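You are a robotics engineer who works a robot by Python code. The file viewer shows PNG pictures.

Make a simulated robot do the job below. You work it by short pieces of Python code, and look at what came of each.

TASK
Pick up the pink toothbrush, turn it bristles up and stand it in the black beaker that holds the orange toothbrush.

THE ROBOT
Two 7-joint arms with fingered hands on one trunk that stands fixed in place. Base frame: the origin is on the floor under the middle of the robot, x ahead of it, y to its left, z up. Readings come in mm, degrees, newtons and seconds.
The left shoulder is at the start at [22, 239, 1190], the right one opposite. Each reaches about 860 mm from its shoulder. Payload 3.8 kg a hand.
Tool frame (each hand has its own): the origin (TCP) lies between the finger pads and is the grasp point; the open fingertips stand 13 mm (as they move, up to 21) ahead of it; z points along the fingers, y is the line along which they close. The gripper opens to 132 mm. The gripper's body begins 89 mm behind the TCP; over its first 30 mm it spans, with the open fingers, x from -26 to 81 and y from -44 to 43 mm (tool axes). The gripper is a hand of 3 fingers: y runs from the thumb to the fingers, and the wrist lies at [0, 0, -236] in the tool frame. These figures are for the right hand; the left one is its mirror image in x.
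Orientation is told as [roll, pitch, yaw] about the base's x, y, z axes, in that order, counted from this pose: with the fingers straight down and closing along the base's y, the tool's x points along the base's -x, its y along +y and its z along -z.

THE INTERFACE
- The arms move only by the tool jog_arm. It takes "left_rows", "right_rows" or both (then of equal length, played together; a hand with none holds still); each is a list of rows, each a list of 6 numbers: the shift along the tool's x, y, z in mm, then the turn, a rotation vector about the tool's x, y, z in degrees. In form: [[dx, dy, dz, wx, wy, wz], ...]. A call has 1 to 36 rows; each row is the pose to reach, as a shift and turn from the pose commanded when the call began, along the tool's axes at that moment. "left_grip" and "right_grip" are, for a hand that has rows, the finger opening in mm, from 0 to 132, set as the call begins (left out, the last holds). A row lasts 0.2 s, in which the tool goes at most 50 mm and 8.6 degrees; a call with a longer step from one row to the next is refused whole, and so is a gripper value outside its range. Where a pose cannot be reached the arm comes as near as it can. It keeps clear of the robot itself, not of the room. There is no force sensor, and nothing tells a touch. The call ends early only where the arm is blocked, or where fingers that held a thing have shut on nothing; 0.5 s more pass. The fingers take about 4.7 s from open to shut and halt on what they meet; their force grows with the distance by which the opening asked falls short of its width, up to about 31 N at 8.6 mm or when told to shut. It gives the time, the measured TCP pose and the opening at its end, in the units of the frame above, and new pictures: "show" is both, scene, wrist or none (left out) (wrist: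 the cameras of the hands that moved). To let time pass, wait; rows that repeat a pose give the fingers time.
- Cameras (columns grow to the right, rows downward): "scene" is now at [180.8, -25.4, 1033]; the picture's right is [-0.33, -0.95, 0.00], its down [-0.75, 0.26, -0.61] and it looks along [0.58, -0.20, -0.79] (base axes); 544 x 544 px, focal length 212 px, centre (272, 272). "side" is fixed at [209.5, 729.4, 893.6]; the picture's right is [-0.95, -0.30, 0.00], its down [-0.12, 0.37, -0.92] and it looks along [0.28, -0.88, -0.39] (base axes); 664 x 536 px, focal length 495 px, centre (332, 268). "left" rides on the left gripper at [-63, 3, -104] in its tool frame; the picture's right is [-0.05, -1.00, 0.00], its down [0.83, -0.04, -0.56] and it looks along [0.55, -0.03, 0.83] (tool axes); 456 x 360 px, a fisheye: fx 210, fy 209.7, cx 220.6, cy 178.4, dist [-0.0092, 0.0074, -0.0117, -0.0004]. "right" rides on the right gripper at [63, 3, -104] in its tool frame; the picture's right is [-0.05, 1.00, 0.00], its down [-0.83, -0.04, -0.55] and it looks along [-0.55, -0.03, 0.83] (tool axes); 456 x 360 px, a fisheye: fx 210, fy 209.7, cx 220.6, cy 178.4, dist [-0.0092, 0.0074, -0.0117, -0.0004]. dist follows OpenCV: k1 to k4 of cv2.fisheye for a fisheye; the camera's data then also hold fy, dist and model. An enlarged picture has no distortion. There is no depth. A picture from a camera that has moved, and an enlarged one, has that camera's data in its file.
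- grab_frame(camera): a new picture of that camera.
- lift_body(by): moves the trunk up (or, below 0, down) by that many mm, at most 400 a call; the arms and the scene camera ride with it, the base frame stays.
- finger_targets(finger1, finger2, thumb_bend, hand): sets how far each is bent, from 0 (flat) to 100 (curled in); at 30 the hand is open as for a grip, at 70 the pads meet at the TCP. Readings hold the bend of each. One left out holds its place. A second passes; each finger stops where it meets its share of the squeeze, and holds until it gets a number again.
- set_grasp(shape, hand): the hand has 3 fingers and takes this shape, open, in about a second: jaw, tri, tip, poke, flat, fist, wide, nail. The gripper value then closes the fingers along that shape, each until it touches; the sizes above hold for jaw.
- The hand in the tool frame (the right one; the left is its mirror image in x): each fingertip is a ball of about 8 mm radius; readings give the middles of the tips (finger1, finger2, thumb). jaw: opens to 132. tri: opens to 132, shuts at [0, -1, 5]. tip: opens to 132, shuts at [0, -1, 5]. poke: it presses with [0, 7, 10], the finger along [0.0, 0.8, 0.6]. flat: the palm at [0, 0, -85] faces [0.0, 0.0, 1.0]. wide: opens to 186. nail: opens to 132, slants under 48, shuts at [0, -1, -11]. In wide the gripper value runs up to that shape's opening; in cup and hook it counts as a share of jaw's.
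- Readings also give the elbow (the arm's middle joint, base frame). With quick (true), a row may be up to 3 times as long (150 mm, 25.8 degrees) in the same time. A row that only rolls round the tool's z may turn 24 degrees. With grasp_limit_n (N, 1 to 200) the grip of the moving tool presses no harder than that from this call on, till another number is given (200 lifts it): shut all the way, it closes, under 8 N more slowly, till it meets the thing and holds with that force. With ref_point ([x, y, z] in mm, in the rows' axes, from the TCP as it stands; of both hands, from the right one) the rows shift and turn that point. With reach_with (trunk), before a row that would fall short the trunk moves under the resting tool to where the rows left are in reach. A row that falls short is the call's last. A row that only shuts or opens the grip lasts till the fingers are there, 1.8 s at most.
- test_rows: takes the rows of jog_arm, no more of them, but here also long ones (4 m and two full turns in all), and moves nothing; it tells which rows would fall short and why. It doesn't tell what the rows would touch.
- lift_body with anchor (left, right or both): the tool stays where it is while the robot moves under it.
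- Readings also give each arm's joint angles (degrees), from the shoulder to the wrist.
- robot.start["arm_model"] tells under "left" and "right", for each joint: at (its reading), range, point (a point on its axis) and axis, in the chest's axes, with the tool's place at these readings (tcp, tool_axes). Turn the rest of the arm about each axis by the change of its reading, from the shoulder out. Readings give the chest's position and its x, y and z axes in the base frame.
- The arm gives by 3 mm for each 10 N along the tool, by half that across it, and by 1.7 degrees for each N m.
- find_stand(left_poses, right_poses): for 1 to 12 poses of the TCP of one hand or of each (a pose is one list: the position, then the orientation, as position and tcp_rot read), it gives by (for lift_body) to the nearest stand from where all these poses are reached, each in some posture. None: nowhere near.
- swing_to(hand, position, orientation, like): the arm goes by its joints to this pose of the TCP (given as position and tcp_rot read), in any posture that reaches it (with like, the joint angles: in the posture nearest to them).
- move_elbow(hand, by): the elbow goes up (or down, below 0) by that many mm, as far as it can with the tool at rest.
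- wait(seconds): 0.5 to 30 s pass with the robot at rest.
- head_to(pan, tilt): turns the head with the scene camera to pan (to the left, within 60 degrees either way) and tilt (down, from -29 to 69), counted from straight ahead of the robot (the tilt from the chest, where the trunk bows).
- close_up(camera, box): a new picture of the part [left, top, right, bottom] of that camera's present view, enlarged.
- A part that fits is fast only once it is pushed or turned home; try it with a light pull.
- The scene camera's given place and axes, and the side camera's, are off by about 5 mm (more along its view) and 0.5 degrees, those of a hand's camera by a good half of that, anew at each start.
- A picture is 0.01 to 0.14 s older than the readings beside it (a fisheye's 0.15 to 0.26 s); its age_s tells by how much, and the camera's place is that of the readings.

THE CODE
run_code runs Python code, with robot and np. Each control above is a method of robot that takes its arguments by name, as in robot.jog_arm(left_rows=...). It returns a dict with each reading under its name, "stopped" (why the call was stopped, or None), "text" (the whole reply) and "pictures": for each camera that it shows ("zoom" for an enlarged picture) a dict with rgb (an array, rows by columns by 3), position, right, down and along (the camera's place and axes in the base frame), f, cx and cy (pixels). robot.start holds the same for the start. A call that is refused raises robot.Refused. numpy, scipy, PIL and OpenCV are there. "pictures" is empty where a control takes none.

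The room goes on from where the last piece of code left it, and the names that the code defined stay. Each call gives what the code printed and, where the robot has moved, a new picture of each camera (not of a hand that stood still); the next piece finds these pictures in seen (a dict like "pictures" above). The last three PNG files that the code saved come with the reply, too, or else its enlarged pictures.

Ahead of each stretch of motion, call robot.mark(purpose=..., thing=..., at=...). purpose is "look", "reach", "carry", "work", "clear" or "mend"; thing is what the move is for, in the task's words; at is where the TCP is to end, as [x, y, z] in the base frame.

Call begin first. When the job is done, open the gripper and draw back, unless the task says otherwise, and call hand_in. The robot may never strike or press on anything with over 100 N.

Request:
begin()

```text
The code runs in /workdir/runs/start0.
time: 0.0
left_position: [461.8, 207.3, 853.8]
left_tcp_rot: [0.1, 0.0, 0.0]
left_finger_gap: 132.0
left_shape: jaw
left_bend: [30.0, 30.0, 30.0]
left_fingertips: [[-12.4, 73.9, 4.7], [11.4, 74.0, 5.7], [-0.5, -74.9, 4.0]]
left_joint angles: [65.7, 54.2, -62.2, 97.6, 76.5, -86.4, 145.0]
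left_elbow: [270.3, 434.5, 1114.1]
right_position: [403.9, -172.8, 749.8]
right_tcp_rot: [0.0, 0.0, -0.1]
right_finger_gap: 131.8
right_shape: jaw
right_bend: [30.0, 30.0, 30.0]
right_fingertips: [[12.1, 73.9, 5.1], [-12.3, 74.2, 5.1], [0.0, -74.8, 3.9]]
right_joint angles: [28.3, 17.8, -20.3, 100.0, 25.7, -111.6, -57.3]
right_elbow: [158.1, -314.1, 903.6]
trunk travel left (down, up): [-482.0, 0.0]
chest position: [-17.8, -0.2, 1183.9]
chest axes: [[0.9927, -0.0002, -0.121], [0.0002, 1.0, 0.0], [0.121, 0.0, 0.9927]]
head pan, tilt: [-19.1, 52.4]
at 0 s; pictures: scene, right, left, side
```

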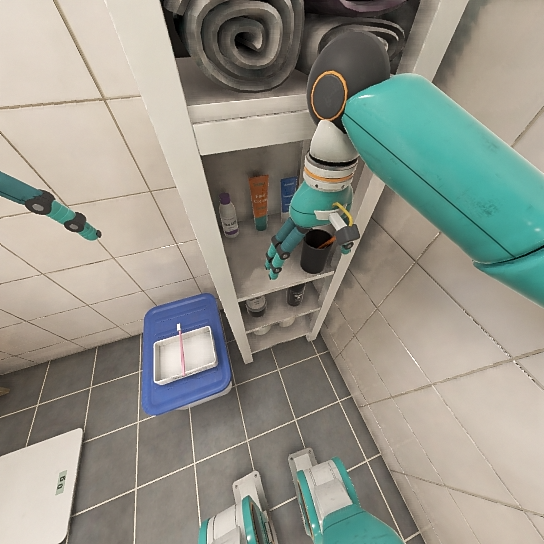

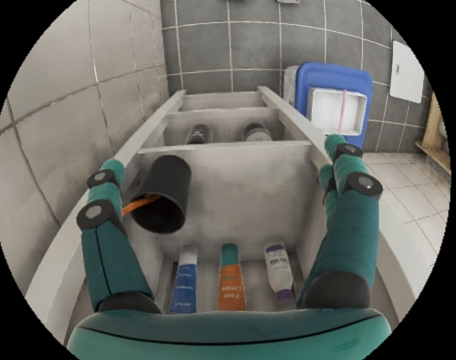

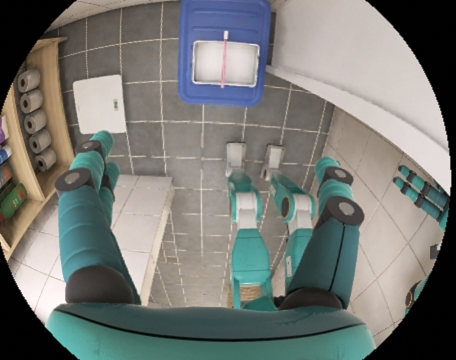

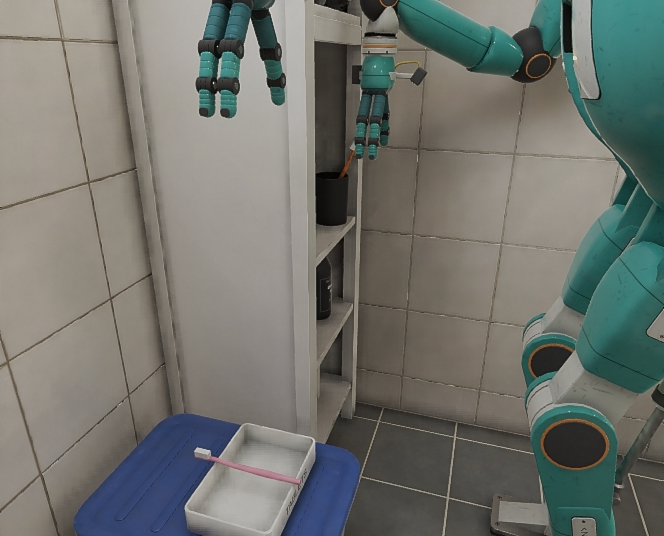

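```python
import json, pickle
from PIL import Image
print({k:v for k,v in robot.start.items() if k not in('pictures','text')})
S=robot.start['pictures']
for k,p in S.items(): print(k,{a:b for a,b in p.items() if a!='rgb'})
Z={}
def zoom(name,cam,box):
    r=robot.close_up(camera=cam,box=box)
    p=r['pictures']['zoom']; Z[name]=p
    Image.fromarray(p['rgb']).save(name+'.png')
    print(name,p['rgb'].shape,{a:b for a,b in p.items() if a!='rgb'})
    return p
zoom('side_tb','side',[180,410,330,536])
zoom('scene_tb','scene',[140,305,230,395])
zoom('left_tb','left',[185,20,265,100])
```

```text
{'stopped': None, 'time': 0.0, 'left_position': [461.8, 207.3, 853.8], 'left_tcp_rot': [0.1, 0.0, 0.0], 'left_finger_gap': 132.0, 'left_shape': 'jaw', 'left_bend': [30.0, 30.0, 30.0], 'left_fingertips': [[-12.4, 73.9, 4.7], [11.4, 74.0, 5.7], [-0.5, -74.9, 4.0]], 'left_joint angles': [65.7, 54.2, -62.2, 97.6, 76.5, -86.4, 145.0], 'left_elbow': [270.3, 434.5, 1114.1], 'right_position': [403.9, -172.8, 749.8], 'right_tcp_rot': [0.0, 0.0, -0.1], 'right_finger_gap': 131.8, 'right_shape': 'jaw', 'right_bend': [30.0, 30.0, 30.0], 'right_fingertips': [[12.1, 73.9, 5.1], [-12.3, 74.2, 5.1], [0.0, -74.8, 3.9]], 'right_joint angles': [28.3, 17.8, -20.3, 100.0, 25.7, -111.6, -57.3], 'right_elbow': [158.1, -314.1, 903.6], 'trunk travel left (down, up)': [-482.0, 0.0], 'chest position': [-17.8, -0.2, 1183.9], 'chest axes': [[0.9927, -0.0002, -0.121], [0.0002, 1.0, 0.0], [0.121, 0.0, 0.9927]], 'head pan, tilt': [-19.1, 52.4], 'arm_model': {'left': {'at': [65.75, 54.2, -62.22, 97.6, 76.5, -86.38, 145.05], 'range': [[-66.0, 170.0], [-23.0, 147.0], [-147.0, 147.0], [2.0, 144.0], [-164.0, 164.0], [-115.0, 115.0], [-172.0, 172.0]], 'point': [[20.0, 173.9, 0.0], [38.6, 239.4, 11.5], [109.0, 304.3, -1.6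], [293.4, 434.2, -32.5], [372.1, 373.1, -36.0], [488.4, 207.5, -34.7], [495.1, 207.5, -89.3]], 'axis': [[0.0, -0.9553, -0.2955], [0.4107, -0.2694, 0.871], [-0.7281, -0.672, 0.1355], [-0.1076, -0.0832, -0.9907], [-0.5748, 0.8183, -0.0063], [-0.8139, -0.5725, -0.0992], [-0.1209, -0.0001, 0.9927]], 'slides': [False, False, False, False, False, False, False], 'tcp': [517.0, 207.5, -269.3], 'tool_axes': [[-0.9927, 0.0006, -0.1209], [0.0006, 1.0, 0.0002], [0.1209, 0.0001, -0.9927]]}, 'right': {'at': [28.29, 17.79, -20.28, 99.99, 25.67, -111.6, -57.32], 'range': [[-66.0, 170.0], [-23.0, 147.0], [-147.0, 147.0], [2.0, 144.0], [-164.0, 164.0], [-115.0, 115.0], [-172.0, 172.0]], 'point': [[20.0, -173.9, 0.0], [29.7, -242.2, 2.3], [75.5, -268.3, -78.7], [206.9, -315.7, -258.4], [294.8, -273.4, -237.4], [443.1, -172.0, -144.4], [449.7, -172.0, -199.0]], 'axis': [[0.0, -0.9553, 0.2955], [-0.8806, -0.14, -0.4527], [0.4739, -0.2703, -0.8381], [0.3005, -0.845, 0.4424], [0.733, 0.5014, 0.4598], [0.5353, -0.8422, 0.0651], [0.1206, -0.0001, -0.9927]], 'slides': [False, False, False, False, False, False, False], 'tcp': [471.6, -172.0, -379.0], 'tool_axes': [[-0.9927, 0.001, -0.1206], [0.001, 1.0, 0.0], [0.1206, -0.0001, -0.9927]]}}}
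scene {'position': array([ 180.8,  -25.4, 1033. ]), 'right': array([-0.3268, -0.9451,  0.    ]), 'down': array([-0.7487,  0.2589, -0.6103]), 'along': array([ 0.5768, -0.1995, -0.7922]), 'f': 211.5, 'cx': 272.0, 'cy': 272.0, 'age_s': 0.049}
right {'position': array([ 340.9, -168.4,  853.6]), 'right': array([ 5.160e-02,  9.987e-01, -7.000e-04]), 'down': array([ 0.8302, -0.0426,  0.5557]), 'along': array([ 0.5549, -0.0293, -0.8314]), 'f': 210.0, 'cx': 220.6, 'cy': 178.4, 'fy': 209.7, 'dist': array([-0.0092,  0.0074, -0.0117, -0.0004]), 'model': 'fisheye', 'age_s': 0.24}
left {'position': array([524.1, 211.1, 957.7]), 'right': array([ 0.0534, -0.9986, -0.0015]), 'down': array([-0.83  , -0.0452,  0.5558]), 'along': array([-0.5551, -0.0284, -0.8313]), 'f': 210.0, 'cx': 220.6, 'cy': 178.4, 'fy': 209.7, 'dist': array([-0.0092,  0.0074, -0.0117, -0.0004]), 'model': 'fisheye', 'age_s': 0.201}
side {'position': array([209.5, 729.4, 893.6]), 'right': array([-0.954 , -0.2997,  0.    ]), 'down': array([-0.1169,  0.3722, -0.9208]), 'along': array([ 0.276 , -0.8784, -0.3901]), 'f': 495.4, 'cx': 332.0, 'cy': 268.0, 'age_s': 0.087}
side_tb (536, 664, 3) {'position': array([209.5, 729.4, 893.6]), 'right': array([-0.954 , -0.2997,  0.    ]), 'down': array([-0.1169,  0.3722, -0.9208]), 'along': array([ 0.276 , -0.8784, -0.3901]), 'f': 2107.5, 'cx': 659.6, 'cy': -604.1, 'age_s': 0.087}
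scene_tb (544, 544, 3) {'position': array([ 180.8,  -25.4, 1033. ]), 'right': array([-0.3268, -0.9451,  0.    ]), 'down': array([-0.7487,  0.2589, -0.6103]), 'along': array([ 0.5768, -0.1995, -0.7922]), 'f': 1278.4, 'cx': 797.9, 'cy': -199.5, 'age_s': 0.049}
left_tb (456, 456, 3) {'position': array([524.1, 211.1, 957.7]), 'right': array([ 0.0534, -0.9986, -0.0015]), 'down': array([-0.83  , -0.0452,  0.5558]), 'along': array([-0.5551, -0.0284, -0.8313]), 'f': 791.0, 'cx': 205.9, 'cy': 766.7, 'age_s': 0.201}
at 0 s; pictures: side_tb.png, scene_tb.png, left_tb.png
```

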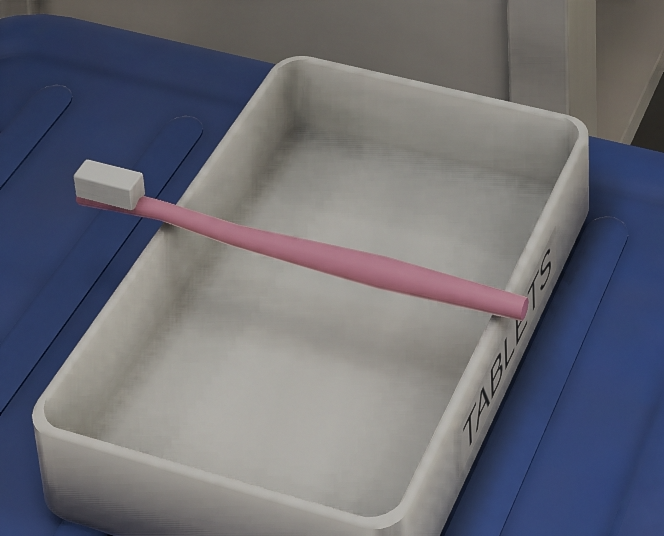

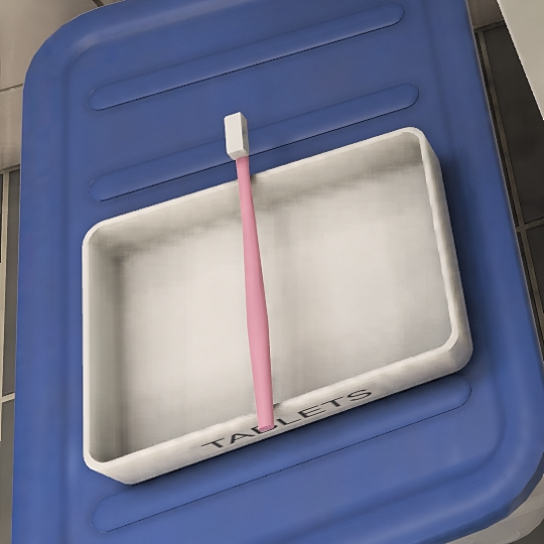

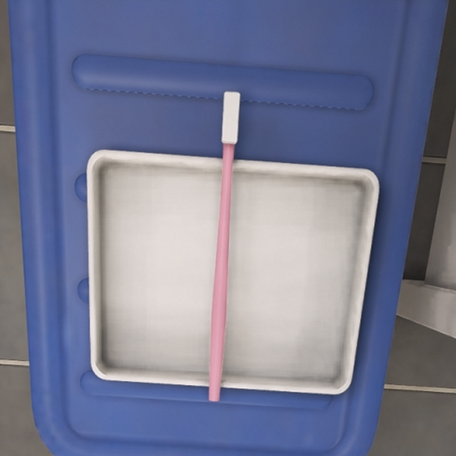

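```python
zoom('side_bk','side',[290,125,400,245])
zoom('scene_bk','scene',[280,205,360,285])
zoom('right_bk','right',[105,140,215,250])
```

```text
side_bk (536, 664, 3) {'position': array([209.5, 729.4, 893.6]), 'right': array([-0.954 , -0.2997,  0.    ]), 'down': array([-0.1169,  0.3722, -0.9208]), 'along': array([ 0.276 , -0.8784, -0.3901]), 'f': 2212.9, 'cx': 273.9, 'cy': 638.7, 'age_s': 0.087}
scene_bk (544, 544, 3) {'position': array([ 180.8,  -25.4, 1033. ]), 'right': array([-0.3268, -0.9451,  0.    ]), 'down': array([-0.7487,  0.2589, -0.6103]), 'along': array([ 0.5768, -0.1995, -0.7922]), 'f': 1438.2, 'cx': -54.4, 'cy': 455.6, 'age_s': 0.049}
right_bk (456, 456, 3) {'position': array([ 340.9, -168.4,  853.6]), 'right': array([ 5.160e-02,  9.987e-01, -7.000e-04]), 'down': array([ 0.8302, -0.0426,  0.5557]), 'along': array([ 0.5549, -0.0293, -0.8314]), 'f': 736.2, 'cx': 475.3, 'cy': 156.8, 'age_s': 0.24}
at 0 s; pictures: side_bk.png, scene_bk.png, right_bk.png
```

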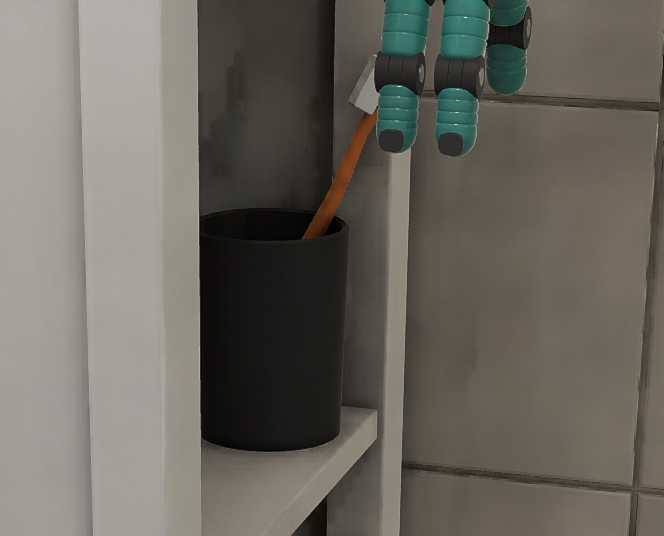

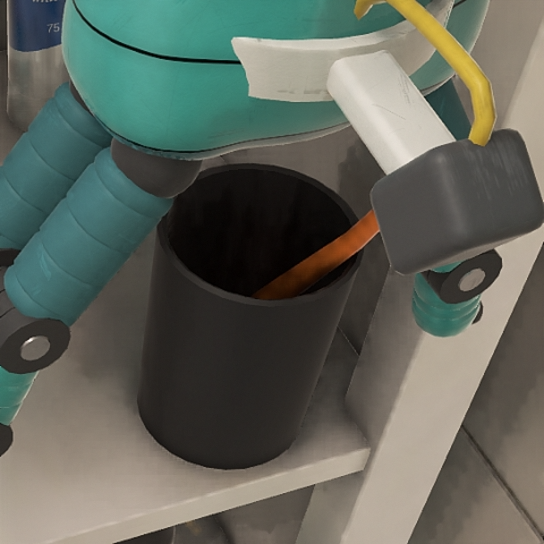

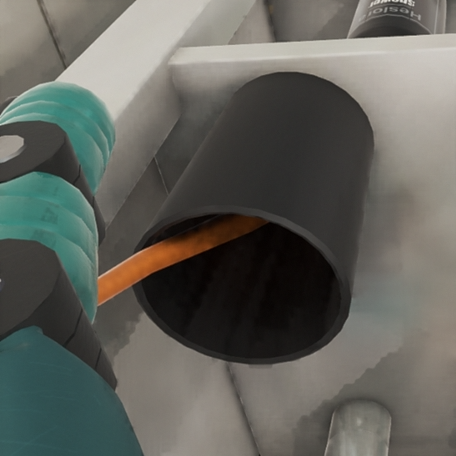

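```python
import cv2
from scipy.optimize import least_squares
from scipy.spatial.transform import Rotation as Rot
np.set_printoptions(precision=1,suppress=True,linewidth=160)
def ray(p,u,v):
    if p.get('model')=='fisheye':
        K=np.array([[p['f'],0,p['cx']],[0,p['fy'],p['cy']],[0,0,1]])
        x,y=cv2.fisheye.undistortPoints(np.array([[[u,v]]],float),K,np.array(p['dist']))[0,0]
    else:
        x,y=(u-p['cx'])/p['f'],(v-p['cy'])/p['f']
    d=x*np.array(p['right'])+y*np.array(p['down'])+np.array(p['along'])
    return np.array(p['position'],float),d/np.linalg.norm(d)
def proj(p,X):
    X=np.atleast_2d(X)-np.array(p['position'])
    c=np.stack([X@p['right'],X@p['down'],X@p['along']],1)
    if p.get('model')=='fisheye':
        r=np.hypot(c[:,0],c[:,1]); th=np.arctan2(r,c[:,2]); k=p['dist']
        thd=th*(1+k[0]*th**2+k[1]*th**4+k[2]*th**6+k[3]*th**8)
        return np.stack([p['cx']+p['f']*thd*c[:,0]/r,p['cy']+p['fy']*thd*c[:,1]/r],1)
    return np.stack([p['cx']+p['f']*c[:,0]/c[:,2],p['cy']+p['f']*c[:,1]/c[:,2]],1)
def tri(*obs):
    A=np.zeros((3,3));b=np.zeros(3);R=[]
    for p,u,v in obs:
        o,d=ray(p,u,v);M=np.eye(3)-np.outer(d,d);A+=M;b+=M@o;R.append((o,M))
    X=np.linalg.solve(A,b)
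    return X,np.array([np.linalg.norm(M@(X-o)) for o,M in R])
def onz(p,u,v,z):
    o,d=ray(p,u,v);return o+d*(z-o[2])/d[2]
def onx(p,u,v,x):
    o,d=ray(p,u,v);return o+d*(x-o[0])/d[0]
a,b,c=Z['side_tb'],Z['scene_tb'],Z['left_tb']
print('handle end',tri((a,526,307),(b,266,428),(c,214.5,401)))
print('head top far end',tri((a,82,166),(b,233,115),(c,232,93)))
print('head top near end',tri((a,137,180),(b,236,150),(c,230,141)))
print('tray corners')
print(tri((a,284,59),(b,421,130),(c,377,173)))
print(tri((a,585,120),(b,457,352),(c,349,391)))
print(tri((a,398,527),(b,88,471),(c,94,376)))
print(tri((a,34,423),(b,86,228),(c,90,152)))
a,b,c=Z['side_bk'],Z['scene_bk'],Z['right_bk']
print('shelf front corner top',tri((a,377,410),(b,370,446),(c,170,64)))
# circles
def fitcirc(obs,x0):
    def res(q):
        out=[]
        t=np.linspace(0,2*np.pi,720)
        C=np.stack([q[0]+q[3]*np.cos(t),q[1]+q[3]*np.sin(t),q[2]+0*t],1)
        for p,pts in obs:
            uv=proj(p,C); s=np.linalg.norm(q[:3]-p['position'])/p['f']
            for pt in pts: out.append(s*np.min(np.linalg.norm(uv-pt,axis=1)))
        return np.array(out)
    r=least_squares(res,x0,diff_step=1e-3);return r.x,r.fun
print('rim',fitcirc([(a,[(348,225),(270,208),(270,246),(205,216),(205,237),(325,240)]),(b,[(158,228),(250,164),(262,306),(362,250),(200,283),(320,185),(330,288)]),(c,[(133,268),(230,205),(352,300),(255,364),(180,340),(310,235),(320,348),(165,220)])],np.array([500,-250,650,38.])))
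print('base',fitcirc([(a,[(270,451),(339,432),(205,440),(310,447)]),(b,[(230,469),(140,410),(290,445),(175,455)]),(c,[(300,71),(373,130),(245,85),(345,88)])],np.array([500,-250,550,35.])))
```

```text
handle end (array([421.1, 196.7, 290.4]), array([6.8, 6.2, 3.6]))
head top far end (array([602.5, 196.8, 304.2]), array([6.9, 6.4, 3.2]))
head top near end (array([578.8, 196.6, 304.1]), array([6.9, 6.2, 3.2]))
tray corners
(array([569. ,  94.1, 280. ]), array([8.5, 7.4, 3.3]))
(array([431.9,  93.8, 283.8]), array([9.6, 9. , 2.1]))
(array([432. , 289.5, 284.4]), array([5.6, 6.1, 4. ]))
(array([568.5, 289.6, 283.8]), array([5.2, 5.7, 3.2]))
shelf front corner top (array([ 478.2, -312.1,  561.5]), array([4.5, 6.3, 2.4]))
rim (array([ 516.1, -259.8,  664.9,   37.9]), array([2.9, 1.6, 0.1, 3.2, 1.3, 1.8, 3.8, 4.3, 4.5, 4.7, 0.7, 2.1, 4.4, 2. , 2.7, 1.3, 2.1, 0.7, 2.5, 2. , 3.6]))
base (array([ 518. , -261.9,  562.4,   35.4]), array([3. , 4.1, 1.7, 4. , 4.4, 3. , 5.5, 2.1, 2. , 1.2, 3.9, 0.2]))
at 0 s; pictures: none, as the robot has not moved
```

```python
zoom('side_sh','side',[270,0,450,280])
zoom('scene_sh','scene',[160,60,460,360])
zoom('right_sh','right',[90,60,370,340])
```

```text
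side_sh (536, 664, 3) {'position': array([209.5, 729.4, 893.6]), 'right': array([-1. , -0.3,  0. ]), 'down': array([-0.1,  0.4, -0.9]), 'along': array([ 0.3, -0.9, -0.4]), 'f': 948.4, 'cx': 278.4, 'cy': 513.0, 'age_s': 0.087}
scene_sh (544, 544, 3) {'position': array([ 180.8,  -25.4, 1033. ]), 'right': array([-0.3, -0.9,  0. ]), 'down': array([-0.7,  0.3, -0.6]), 'along': array([ 0.6, -0.2, -0.8]), 'f': 383.5, 'cx': 203.1, 'cy': 384.4, 'age_s': 0.049}
right_sh (456, 456, 3) {'position': array([ 340.9, -168.4,  853.6]), 'right': array([ 0.1,  1. , -0. ]), 'down': array([ 0.8, -0. ,  0.6]), 'along': array([ 0.6, -0. , -0.8]), 'f': 205.1, 'cx': 202.4, 'cy': 173.7, 'age_s': 0.24}
at 0 s; pictures: side_sh.png, scene_sh.png, right_sh.png
```

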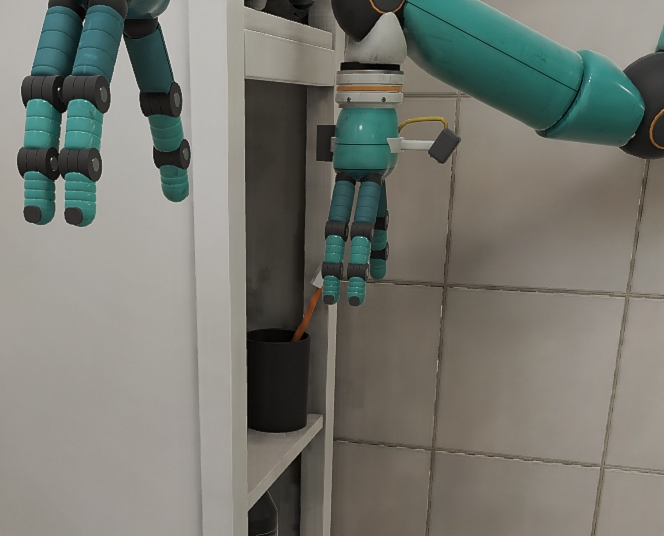

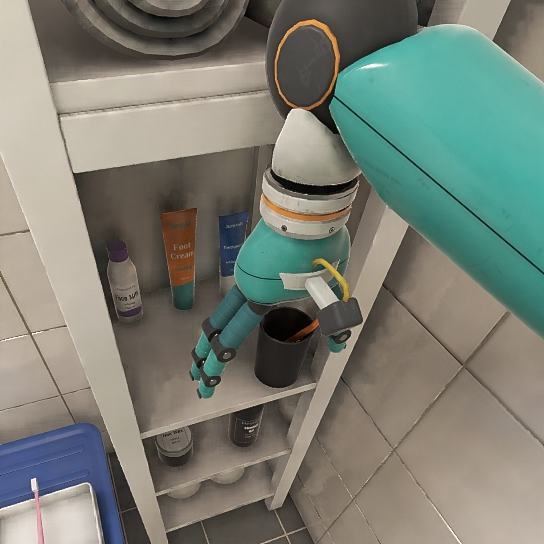

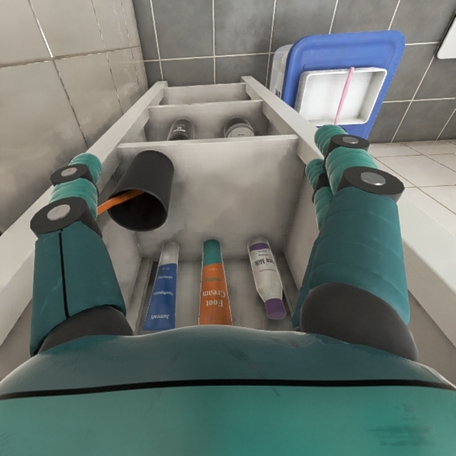

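```python
a,b,c=Z['side_sh'],Z['scene_sh'],Z['right_sh']
print('shelf front left',tri((b,140,433),(c,297,135)))
print('shelf front right',tri((b,316,383),(c,118,144),(a,323,415)))
for nm,p,u,v in [('rail bottom left',b,73,173),('rail bottom r',b,275,143),('rail top left',b,59,116),('shelf top',b,50,85),('rail bottom side',a,334,86),('left post outer',b,0,150),('left post inner',b,73,173),('right post in',b,386,205),('right post out',b,407,228),('left post outer low',b,125,480)]:
    print(nm,onx(p,u,v,476))
print('floor: right post foot',onz(b,278,511,0),'wall base',onz(b,312,544,0),onz(S['scene'],400,490,0),onz(S['scene'],430,540,0))
print('back wall base',onz(S['scene'],100,345,0),onz(S['scene'],20,370,0))
print('tubes',tri((b,180,210),(c,215,325)),onz(b,183,308,562),onz(b,130,322,562))
a,b,c=Z['side_bk'],Z['scene_bk'],Z['right_bk']
print('orange at rim',tri((a,322,218),(b,345,248),(c,150,260)))
print('orange head', onx(a,365,85,490),onx(a,365,85,480),onx(a,365,85,500))
print('feet',onz(S['scene'],250,473,30),onz(S['scene'],300,450,30))
print('knee L',tri((S['scene'],235,505),(S['side'],540,420)))
print('box',onz(S['scene'],145,410,235),onz(S['scene'],232,385,235),onz(S['scene'],215,295,235),onz(S['scene'],145,312,235))
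print(tri((Z['side_tb'],590,215),(Z['scene_tb'],472,360)))
```

```text
shelf front left (array([472.3, -31.3, 560.8]), array([0.5, 0.5]))
shelf front right (array([ 474.9, -309.6,  561.8]), array([5.6, 2.3, 6.6]))
rail bottom left [476.  -31.2 910.7]
rail bottom r [ 476.  -186.8  910.9]
rail top left [476.  -31.6 944.9]
shelf top [476.  -31.  960.8]
rail bottom side [ 476.  -310.   917.5]
left post outer [476.    9.5 930.5]
left post inner [476.  -31.2 910.7]
right post in [ 476.  -320.7  839. ]
right post out [ 476.  -361.9  806.6]
left post outer low [476.   11.8 422.6]
floor: right post foot [ 457.1 -335.8    0. ] wall base [ 351. -381.    0.] [-104.6 -392.2    0. ] [-225.7 -406.4    0. ]
back wall base [782.5 652.9   0. ] [775.9 980.3   0. ]
tubes (array([ 729.7, -173.4,  722.3]), array([9.7, 9.7])) [ 702.7 -167.   562. ] [698.  -67.2 562. ]
orange at rim (array([ 502.2, -289.6,  662.2]), array([3.8, 6.7, 2.9]))
orange head [ 490.  -308.2  725.2] [ 480.  -271.2  731.2] [ 500.  -345.2  719.2]
feet [107.2  80.5  30. ] [ 106.6 -107.4   30. ]
knee L (array([ 95.9,  82.6, 404.5]), array([3., 3.]))
box [371.5 334.5 235. ] [351.1  58.5 235. ] [723.1  52.1 235. ] [736.  341.2 235. ]
(array([436.2,  91.7, 233.5]), array([4.3, 4.3]))
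at 0 s; pictures: none, as the robot has not moved
```

```python
R0=np.diag([-1.,1,-1])
def RM(rpy): return Rot.from_euler('xyz',rpy,degrees=True).as_matrix()@R0
def RPY(R): return Rot.from_matrix(R@R0.T).as_euler('xyz',degrees=True)
for h in ['left','right']:
  for pose in [[538,197,292,0,0,0],[538,197,292,0,15,0],[538,197,292,0,25,0],[538,197,292,0,-15,0],[498,-250,695,0,-90,-25],[498,-250,800,0,-90,-25],[498,-250,695,0,-75,-35],[498,-250,695,0,-90,-45],[498,-250,695,0,-90,0]]:
    r=robot.find_stand(**{h+'_poses':[pose]})
    print(h,pose,r['text'])
print(r.keys())
```

```text
left [538, 197, 292, 0, 0, 0] by: -400.0
left [538, 197, 292, 0, 15, 0] by: -400.0
left [538, 197, 292, 0, 25, 0] by: -400.0
left [538, 197, 292, 0, -15, 0] by: -400.0
left [498, -250, 695, 0, -90, -25] by: -300.0
left [498, -250, 800, 0, -90, -25] by: -200.0
left [498, -250, 695, 0, -75, -35] by: -200.0
left [498, -250, 695, 0, -90, -45] by: -200.0
left [498, -250, 695, 0, -90, 0] by: -400.0
right [538, 197, 292, 0, 0, 0] by: None
right [538, 197, 292, 0, 15, 0] by: None
right [538, 197, 292, 0, 25, 0] by: None
right [538, 197, 292, 0, -15, 0] by: None
right [498, -250, 695, 0, -90, -25] by: -100.0
right [498, -250, 800, 0, -90, -25] by: 0.0
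right [498, -250, 695, 0, -75, -35] by: -100.0
right [498, -250, 695, 0, -90, -45] by: -100.0
right [498, -250, 695, 0, -90, 0] by: -100.0
dict_keys(['stopped', 'text', 'by', 'pictures'])
at 0 s; pictures: scene, side
```

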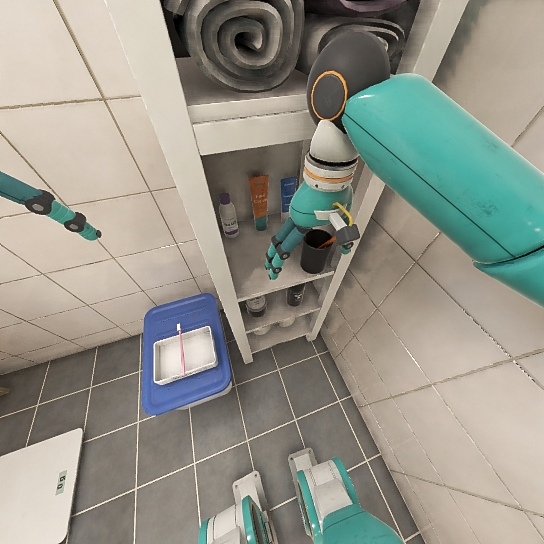

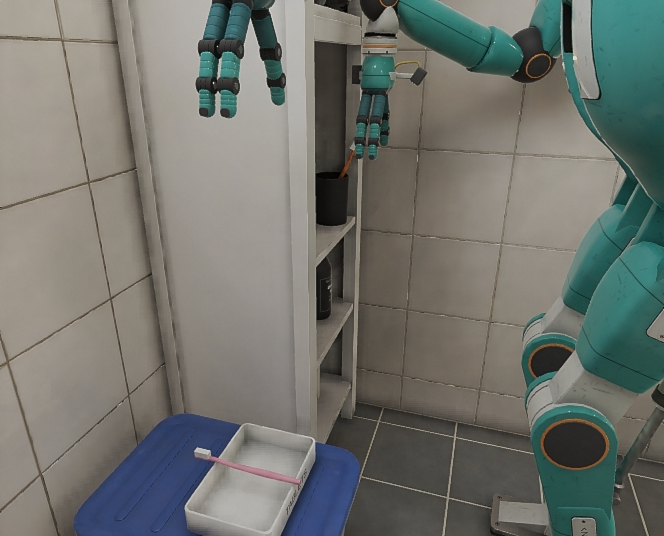

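```python
zoom('scene_wall','scene',[280,320,460,544])
zoom('side_wall','side',[330,330,560,500])
zoom('side_el','side',[330,0,664,270])
AM=robot.start['arm_model']
def fk(h,q,chest=None):
    m=AM[h];R=np.eye(3);t=np.zeros(3);pts=[]
    for i in range(7):
        p=np.array(m['point'][i]);a=np.array(m['axis'][i]);a=a/np.linalg.norm(a)
        pts.append(R@p+t)
        Ri=Rot.from_rotvec(a*np.radians(q[i]-m['at'][i])).as_matrix()
        t=R@(p-Ri@p)+t;R=R@Ri
    P=R@np.array(m['tcp'])+t;T=R@np.array(m['tool_axes']).T;pts=np.array(pts)
    if chest is not None:
        cp,cR=chest;P=cR@P+cp;T=cR@T;pts=pts@cR.T+cp
    return P,T,pts
def chest_of(r): return np.array(r['chest position']),np.array(r['chest axes']).T
st=robot.start
for h in ['left','right']:
    P,T,pts=fk(h,st[h+'_joint angles'],chest_of(st));print(P,RPY(T));print(pts)
r=robot.test_rows(left_rows=[[-40,0,100,0,0,0],[-70,-10,160,0,0,0]])
print(r)
```

```text
scene_wall (544, 544, 3) {'position': array([ 180.8,  -25.4, 1033. ]), 'right': array([-0.3, -0.9,  0. ]), 'down': array([-0.7,  0.3, -0.6]), 'along': array([ 0.6, -0.2, -0.8]), 'f': 513.6, 'cx': 34.0, 'cy': -116.6, 'age_s': 0.049}
side_wall (536, 664, 3) {'position': array([209.5, 729.4, 893.6]), 'right': array([-1. , -0.3,  0. ]), 'down': array([-0.1,  0.4, -0.9]), 'along': array([ 0.3, -0.9, -0.4]), 'f': 1430.3, 'cx': 5.8, 'cy': -156.4, 'age_s': 0.087}
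side_el (536, 664, 3) {'position': array([209.5, 729.4, 893.6]), 'right': array([-1. , -0.3,  0. ]), 'down': array([-0.1,  0.4, -0.9]), 'along': array([ 0.3, -0.9, -0.4]), 'f': 983.5, 'cx': 4.9, 'cy': 532.0, 'age_s': 0.087}
[462.6 207.3 853.7] [ 0.   0.1 -0.1]
[[   2.1  173.7 1181.5]
 [  21.9  239.2 1190.6]
 [  90.2  304.1 1169.1]
 [ 269.5  434.  1115.9]
 [ 347.2  372.9 1102.9]
 [ 462.8  207.3 1090.1]
 [ 462.8  207.3 1035.1]]
[ 404.4 -172.2  750.7] [ 0.   0.  -0.1]
[[   2.  -174.1 1181.5]
 [  11.9 -242.4 1182.6]
 [  47.6 -268.5 1096.7]
 [ 156.3 -316.   902.4]
 [ 246.1 -273.7  912.6]
 [ 404.5 -172.2  987. ]
 [ 404.5 -172.2  932. ]]
{'stopped': None, 'text': 'every row is in reach\nleft fingertips at the last pose, as now bent (base frame): [[545.0, 272.0, 689.0], [521.0, 272.0, 689.0], [533.0, 123.0, 690.0]]', 'every row is in reach': '', 'left fingertips at the last pose, as now bent (base frame)': [[545.0, 272.0, 689.0], [521.0, 272.0, 689.0], [533.0, 123.0, 690.0]], 'pictures': {}}
at 0 s; pictures: scene, side, scene_wall.png, side_wall.png, side_el.png
```

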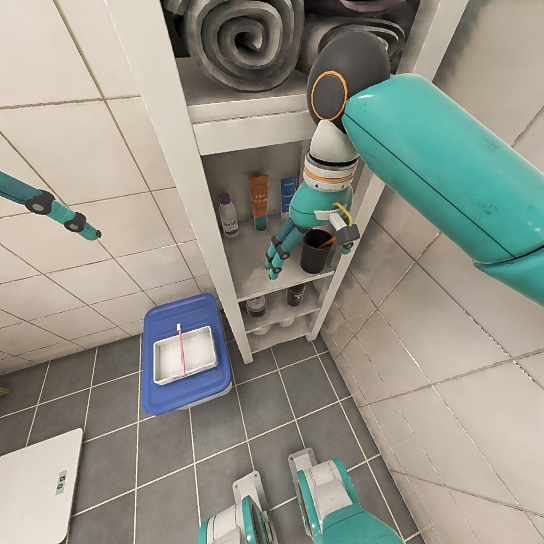

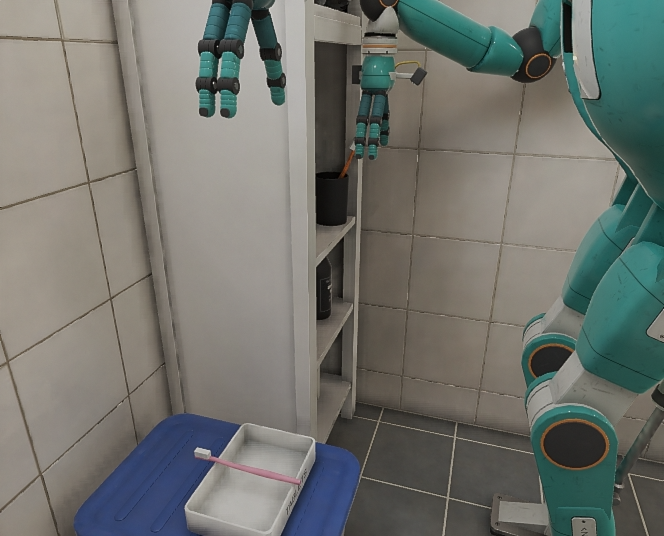

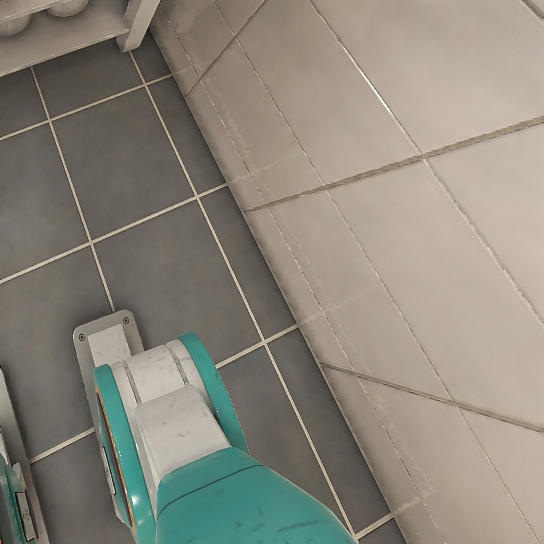

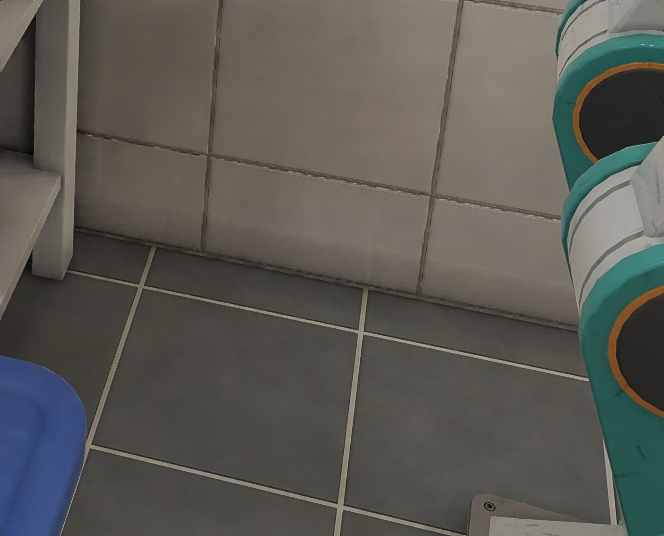

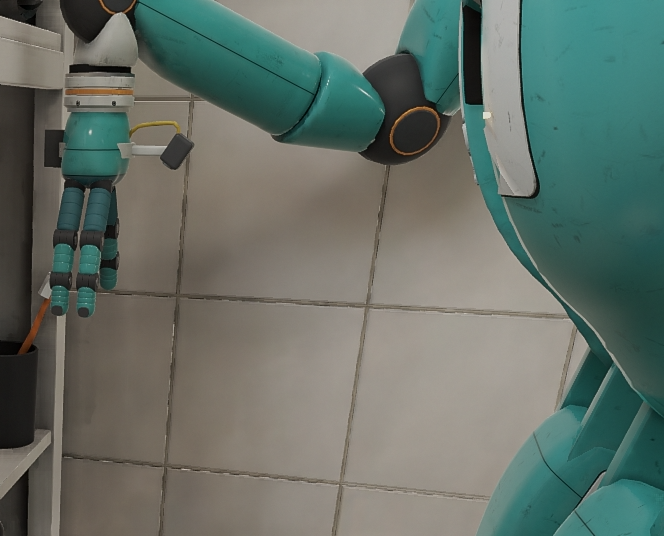

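```python
a,b=Z['side_wall'],Z['scene_wall']
for u,v in [(153,247),(366,290),(570,330),(65,279),(33,273),(73,255)]: print('side',onz(a,u,v,0))
for u,v in [(173,75),(228,184),(298,325),(393,514),(122,51),(138,46)]: print('scene',onz(b,u,v,0))
print(tri((a,153,247),(b,173,75)),tri((a,366,290),(b,228,184)))
print('right cam',onz(S['right'],168,73,0),onz(S['right'],163,27,0))
def ik(h,P,R,q0,chest,w=0.02):
    m=AM[h];lo=np.array(m['range'])[:,0]+1;hi=np.array(m['range'])[:,1]-1
    q0=np.clip(np.array(q0,float),lo+.01,hi-.01)
    def res(q):
        p,T,_=fk(h,q,chest)
        return np.r_[p-P,300*Rot.from_matrix(T@R.T).as_rotvec(),w*(q-q0)]
    r=least_squares(res,q0,bounds=(lo,hi))
    return r.x,np.linalg.norm(r.fun[:6])
def chest_g(dz,pitch,x): return np.array([x,0,1184+dz]),Rot.from_euler('y',pitch,degrees=True).as_matrix()
from scipy.spatial.transform import Slerp
def simpath(h,q,poses,chest,n=8):
    P,R,_=fk(h,q,chest)
    for ps in poses:
        P1,R1=np.array(ps[:3],float),RM(ps[3:])
        sl=Slerp([0,1],Rot.from_matrix([R,R1]));worst=0
        for s in np.linspace(0,1,n+1)[1:]:
            q,e=ik(h,P+(P1-P)*s,sl(s).as_matrix(),q,chest);worst=max(worst,e)
        pts=fk(h,q,chest)[2]
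        print(ps,'q',q,'err %.1f/%.1f'%(e,worst),'elbow',pts[3],'wrist',pts[5]);P,R=P1,R1
    return q
for ch in [chest_g(-400,7,-18),chest_g(-400,30,70)]:
    simpath('left',st['left_joint angles'],[[462,207,454,0,0,0],[538,197,292,0,0,0],[500,197,450,0,-20,0],[400,100,700,0,-70,-30],[400,-150,800,0,-90,-45],[498,-250,800,0,-90,-40],[498,-250,695,0,-90,-40]],ch)
```

```text
side [ 408.7 -376.6    0. ]
side [ 208.5 -375.5    0. ]
side [  31.5 -376.2    0. ]
side [ 477.3 -307.     0. ]
side [ 508.1 -306.1    0. ]
side [ 479.  -342.2    0. ]
scene [ 392.5 -388.7    0. ]
scene [ 194.4 -389.4    0. ]
scene [  -3.5 -388.3    0. ]
scene [-201.8 -388.8    0. ]
scene [ 468.9 -314.     0. ]
scene [ 467.6 -349.2    0. ]
(array([ 404. , -394.8,  -16.1]), array([8., 8.])) (array([ 201.6, -395.2,  -16.1]), array([6.9, 6.9]))
right cam [ 394.1 -381.9    0. ] [ 197.3 -383.9    0. ]
[462, 207, 454, 0, 0, 0] q [ 65.7  54.2 -62.2  97.8  76.4 -86.4 145.2] err 0.0/0.0 elbow [269.2 434.2 715.9] wrist [462.  207.  690.3]
[538, 197, 292, 0, 0, 0] q [ 62.7  31.2 -67.9  53.3  70.6 -69.9 124.2] err 0.0/0.0 elbow [294.  328.9 640.1] wrist [538.  197.  528.3]
[500, 197, 450, 0, -20, 0] q [ 62.2  55.8 -63.4 106.9  55.3 -76.3 155.2] err 0.0/0.0 elbow [256.2 445.6 705.2] wrist [419.1 197.  672.1]
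[400, 100, 700, 0, -70, -30] q [ 32.4   9.5   0.1 143.   30.1 -96.1  94. ] err 52.7/52.7 elbow [176.9 275.8 506.1] wrist [265.8 217.7 785.6]
[400, -150, 800, 0, -90, -45] q [ 34.  -22.  -29.8 130.4  -0.9 -72.3  86.9] err 0.0/48.4 elbow [138.9  91.1 525.9] wrist [232.9  17.1 800. ]
[498, -250, 800, 0, -90, -40] q [ 53.1 -22.  -26.5  98.2 -10.3 -54.6 103.7] err 0.0/0.0 elbow [204.4  72.7 581.8] wrist [317.  -98.1 800. ]
[498, -250, 695, 0, -90, -40] q [ 39.3 -18.6 -34.   94.9 -14.5 -40.3 106.2] err 0.0/0.0 elbow [164.2 101.7 533.3] wrist [317.  -98.1 695. ]
[462, 207, 454, 0, 0, 0] q [ 75.8  67.1 -51.8 120.   74.  -91.  157.4] err 0.0/0.0 elbow [321.2 470.8 693.5] wrist [462.  207.  690.3]
[538, 197, 292, 0, 0, 0] q [ 72.7  49.4 -60.9  85.6  61.7 -75.5 141.3] err 0.0/0.0 elbow [339.7 402.9 616.2] wrist [538.  197.  528.3]
[500, 197, 450, 0, -20, 0] q [ 72.   67.1 -53.5 127.5  50.6 -84.8 164.8] err 0.0/0.0 elbow [310.4 475.4 681.1] wrist [419.1 197.  672.1]
[400, 100, 700, 0, -70, -30] q [ 54.6  64.7   0.1 143.   64.7 -67.3 122.9] err 132.6/132.6 elbow [260.9 497.6 651.9] wrist [353.7 268.6 820.3]
[400, -150, 800, 0, -90, -45] q [ 52.  -22.  -41.1 142.  -15.7 -81.7  89.1] err 0.0/130.8 elbow [185.1  69.6 509.5] wrist [232.9  17.1 800. ]
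[498, -250, 800, 0, -90, -40] q [ 68.5 -22.  -33.2 112.  -20.  -65.4 103.5] err 0.0/0.0 elbow [248.1  51.6 550.4] wrist [317.  -98.1 800. ]
[498, -250, 695, 0, -90, -40] q [ 54.3 -14.8 -41.3 109.5 -24.5 -50.4 109.9] err 0.0/0.0 elbow [209.6 101.2 499.6] wrist [317.  -98.1 695. ]
at 0 s; pictures: none, as the robot has not moved
```

```python
def show(r):
    for k in ['stopped','time','left_position','left_tcp_rot','left_finger_gap','left_fingertips','left_joint angles','left_elbow','right_position','right_tcp_rot','right_joint angles','right_elbow','trunk travel left (down, up)','chest position','chest axes','head pan, tilt']:
        if k in r: print(k,r[k])
robot.mark(purpose='reach',thing='pink toothbrush',at=[538,197,292])
r=robot.lift_body(by=-150);show(r);last=r
```

```text
stopped the arm was blocked; the commanded pose is now the measured one
time 1.0
left_position [459.7, 207.0, 826.1]
left_tcp_rot [-0.2, 1.5, -0.1]
left_finger_gap 132.0
left_fingertips [[-12.4, 73.9, 4.7], [11.4, 74.0, 5.7], [-0.5, -74.9, 4.0]]
left_joint angles [63.9, 54.2, -56.8, 99.9, 73.6, -89.3, 145.4]
left_elbow [272.4, 438.4, 1078.5]
right_position [396.9, -171.6, 723.1]
right_tcp_rot [-0.1, 1.5, 0.0]
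right_joint angles [29.9, 20.3, -22.1, 101.9, 27.8, -110.7, -54.5]
right_elbow [159.4, -328.8, 884.8]
trunk travel left (down, up) [-467.0, 15.0]
chest position [-3.7, -0.8, 1170.8]
chest axes [[0.9811, 0.0, -0.1935], [0.0, 1.0, -0.0001], [0.1935, 0.0001, 0.9811]]
head pan, tilt [-19.1, 52.4]
at 1 s; pictures: scene, right, left, side
```

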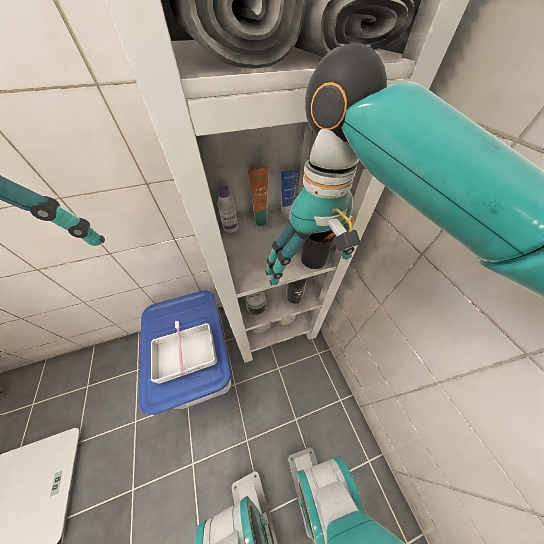

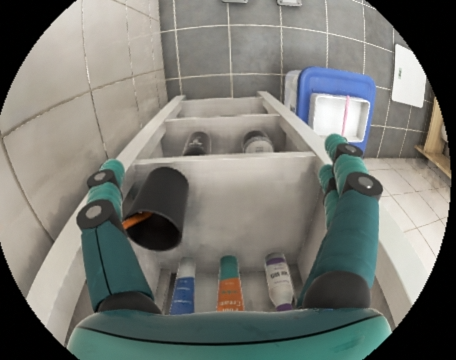

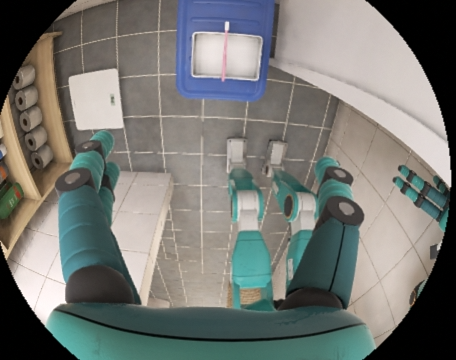

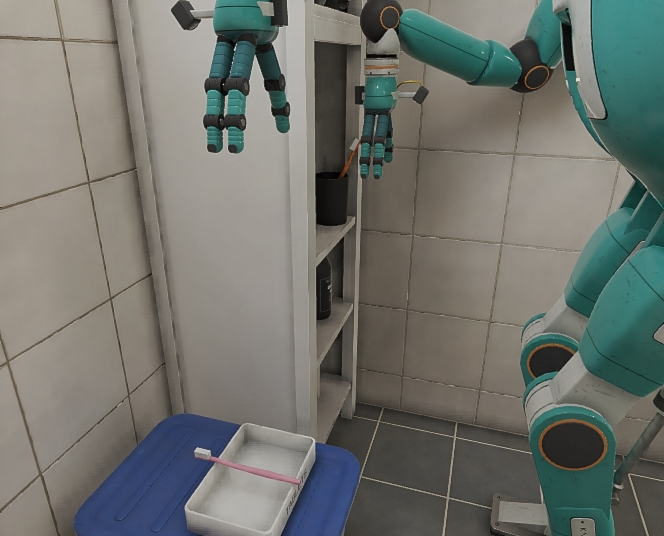

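```python
def swivel(h,q,ch):
    pts=fk(h,q,ch)[2];s,e,w=pts[1],pts[3],pts[5]
    n=(w-s)/np.linalg.norm(w-s);d=np.array([0,0,-1.]);d=d-n*(d@n);d/=np.linalg.norm(d)
    o=np.cross(n,d);v=e-s-n*((e-s)@n)
    return np.degrees(np.arctan2(v@o,v@d)),np.linalg.norm(v),np.linalg.norm(w-s)
for h in ['left','right']:
    ch=chest_of(last)
    P,R,pts=fk(h,last[h+'_joint angles'],ch)
    q,e=ik(h,P,R,st[h+'_joint angles'],ch)
    print(h,'minnorm',q,'elbow',fk(h,q,ch)[2][3],'actual',last[h+'_joint angles'],pts[3],P)
    print(swivel(h,st[h+'_joint angles'],chest_of(st)),swivel(h,q,ch),swivel(h,last[h+'_joint angles'],ch))
import time
t=time.time()
for x in [200,400,600]:
    print(x,[(z,robot.find_stand(left_poses=[[x,300,z,0,0,0]])['by']) for z in [700,600,500,400,300,200,100]])
print(time.time()-t)
zoom('side_bk2','side',[290,125,400,245])
```

```text
left minnorm [ 66.7  55.7 -61.1 100.   75.8 -86.4 146.2] elbow [ 277.4  438.1 1091.2] actual [63.9, 54.2, -56.8, 99.9, 73.6, -89.3, 145.4] [ 273.5  436.3 1077.2] [459.5 206.5 825.1]
(np.float64(84.29597923227118), np.float64(213.20951807234601), np.float64(453.3116907577283)) (np.float64(83.86261658792162), np.float64(217.88480717883658), np.float64(444.25571441575005)) (np.float64(80.12036084421365), np.float64(217.69021103581804), np.float64(444.6391765303576))
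right minnorm [  29.1   18.1  -20.   101.8   25.1 -111.8  -56.9] elbow [ 154.  -317.7  879.6] actual [29.9, 20.3, -22.1, 101.9, 27.8, -110.7, -54.5] [ 158.6 -327.7  884.5] [ 396.4 -172.3  721.7]
(np.float64(-26.679447761621375), np.float64(217.89715638001752), np.float64(444.2209829805976)) (np.float64(-26.018354742989096), np.float64(221.42150582549863), np.float64(437.11249189074687)) (np.float64(-29.103531214081826), np.float64(221.51708831578762), np.float64(436.91776034231304))
200 [(700, 0.0), (600, 0.0), (500, 0.0), (400, -100.0), (300, -200.0), (200, -300.0), (100, -400.0)]
400 [(700, 0.0), (600, 0.0), (500, -100.0), (400, -200.0), (300, -300.0), (200, -400.0), (100, -400.0)]
600 [(700, -300.0), (600, -300.0), (500, -300.0), (400, -400.0), (300, -400.0), (200, -400.0), (100, None)]
3.3219478130340576
side_bk2 (536, 664, 3) {'position': array([209.5, 729.4, 893.6]), 'right': array([-1. , -0.3,  0. ]), 'down': array([-0.1,  0.4, -0.9]), 'along': array([ 0.3, -0.9, -0.4]), 'f': 2212.9, 'cx': 273.9, 'cy': 638.7, 'age_s': 0.126}
at 1 s; pictures: scene, side, side_bk2.png
```

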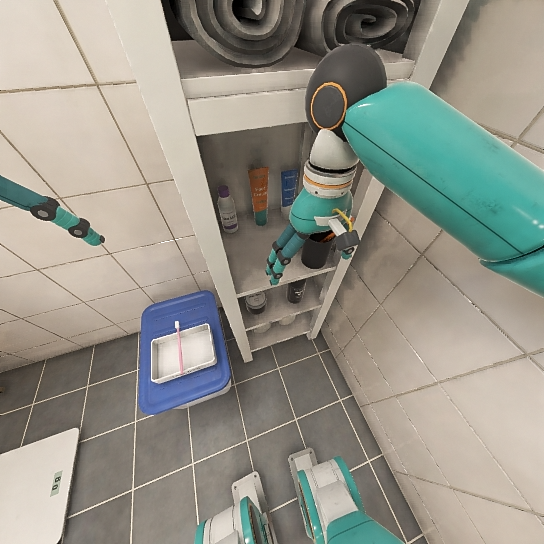

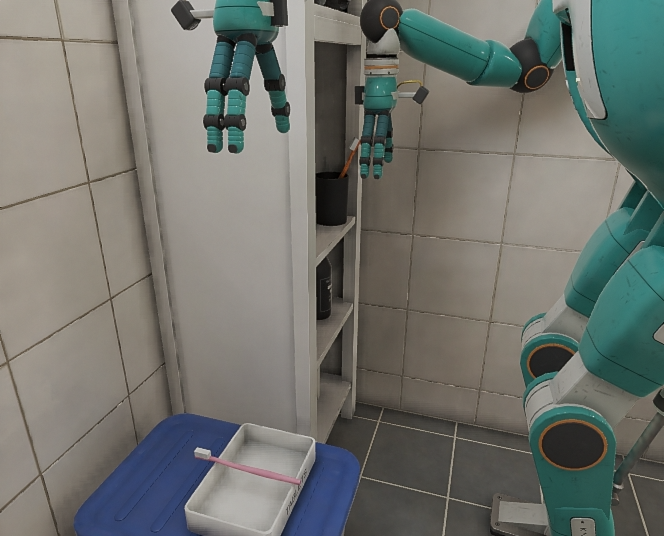

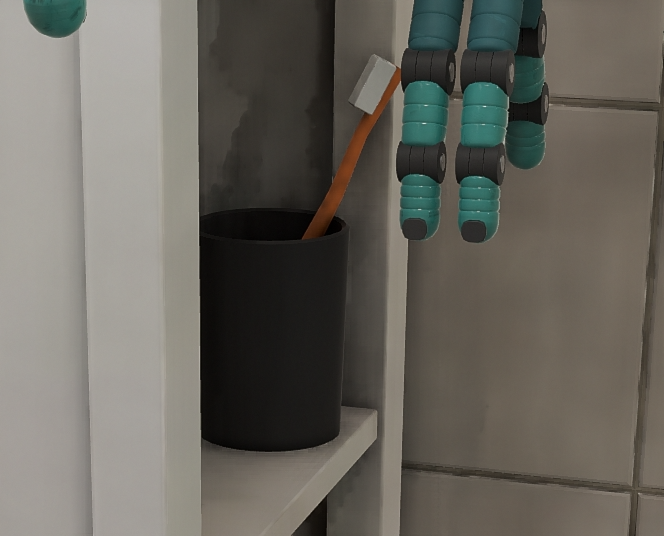

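```python
def fs(x,y,z,rpy=(0,0,0),h='left'):
    return robot.find_stand(**{h+'_poses':[[float(x),float(y),float(z),*map(float,rpy)]]})['by']
res={}
t=time.time()
for k in [0,100,200,300,400]:
    row=[]
    for x in [-100,100,250,400]:
        lo,hi=250-k,700-k
        for i in range(7):
            m=(lo+hi)/2;b=fs(x,330,m)
            if b is not None and -b<=k+1: hi=m
            else: lo=m
        row.append((x,(lo+hi)/2+236))
    row=np.array(row);res[k]=row
    f=least_squares(lambda c:np.hypot(row[:,0]-c[0],row[:,1]-c[1])-c[2],[0,1180-k,600])
    print(k,row[:,1],f.x,f.fun,time.time()-t)
```

```text
0 [698.7 684.6 726.8 839.3] [  37.  1173.   493.4] [ 0.3 -1.   1.  -0.3] 4.298620223999023
100 [598.7 563.5 591.7 679.6] [  83.7 1050.5  487.6] [ 0.1 -0.4  0.4 -0.1] 8.813973426818848
200 [505.7 463.5 488.1 565.5] [ 98.9 960.8 496.7] [-0.1  0.5 -0.5  0.2] 13.172637939453125
300 [412.8 360.  377.6 447.9] [120.6 846.5 486.6] [-0.1  0.2 -0.3  0.1] 17.42336416244507
400 [344.4 344.4 165.1 214.3] [ 8999.3 24726.8 26007.8] [ 17.1 -52.1  65.7 -30.7] 21.394570350646973
at 1 s; pictures: scene, side
```

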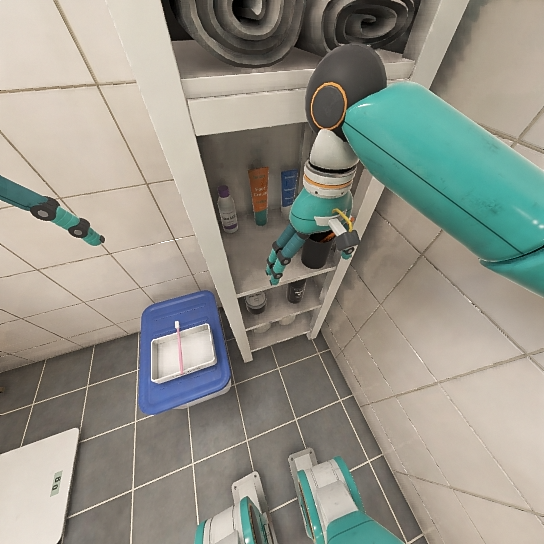

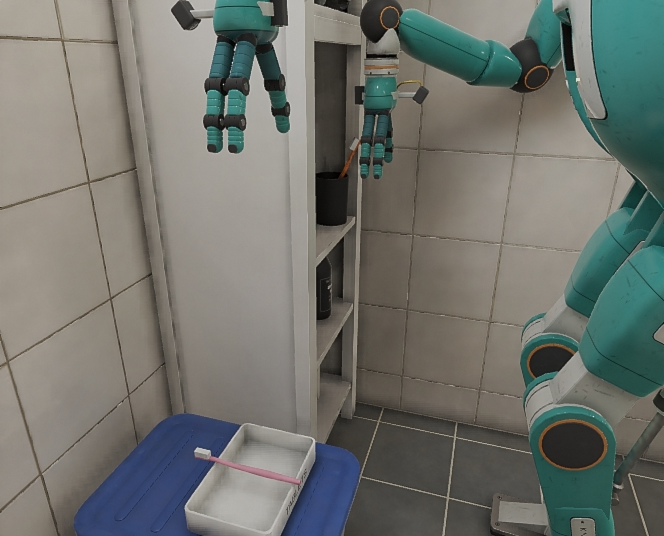

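```python
def cur(h,r=None):
    r=r or last
    return np.array(r[h+'_position'],float),RM(r[h+'_tcp_rot'])
def torows(P0,Rc,poses):
    return [[*map(float,Rc.T@(np.array(P)-P0)),*map(float,np.degrees(Rot.from_matrix(Rc.T@R).as_rotvec()))] for P,R in poses]
def Rz_from(z,yhint):
    z=np.array(z,float);z/=np.linalg.norm(z);y=np.array(yhint,float);y-=z*(y@z);y/=np.linalg.norm(y)
    return np.stack([np.cross(y,z),y,z],1)
for z in [1650,1600,1550,1500,1450,1400,1350,1300,1250,1200,1100]:
    out=[]
    for x in [0,50,100,150,200,250]:
        ok=False
        for d in [(-1,-0.5,0),(-1,-1,0.6),(-1,-.3,-0.4)]:
            b=fs(x,0,z,RPY(Rz_from(d,(0,0,1) if False else (1,-1,0))))
            if b==0: ok=True;break
        out.append('.' if ok else '#')
    print(z,' '.join(out))
```

```text
solution.py:74: UserWarning: Gimbal lock detected. Setting third angle to zero since it is not possible to uniquely determine all angles.
1650 . . . . . .
1600 . . . . . .
1550 . . . . . .
1500 . . . . . .
1450 . . . . . .
1400 . . . . . .
1350 . . . . . .
1300 . . . . . .
1250 # . . . . .
1200 # # # . . .
1100 # # # # . .
at 1 s; pictures: scene, side
```

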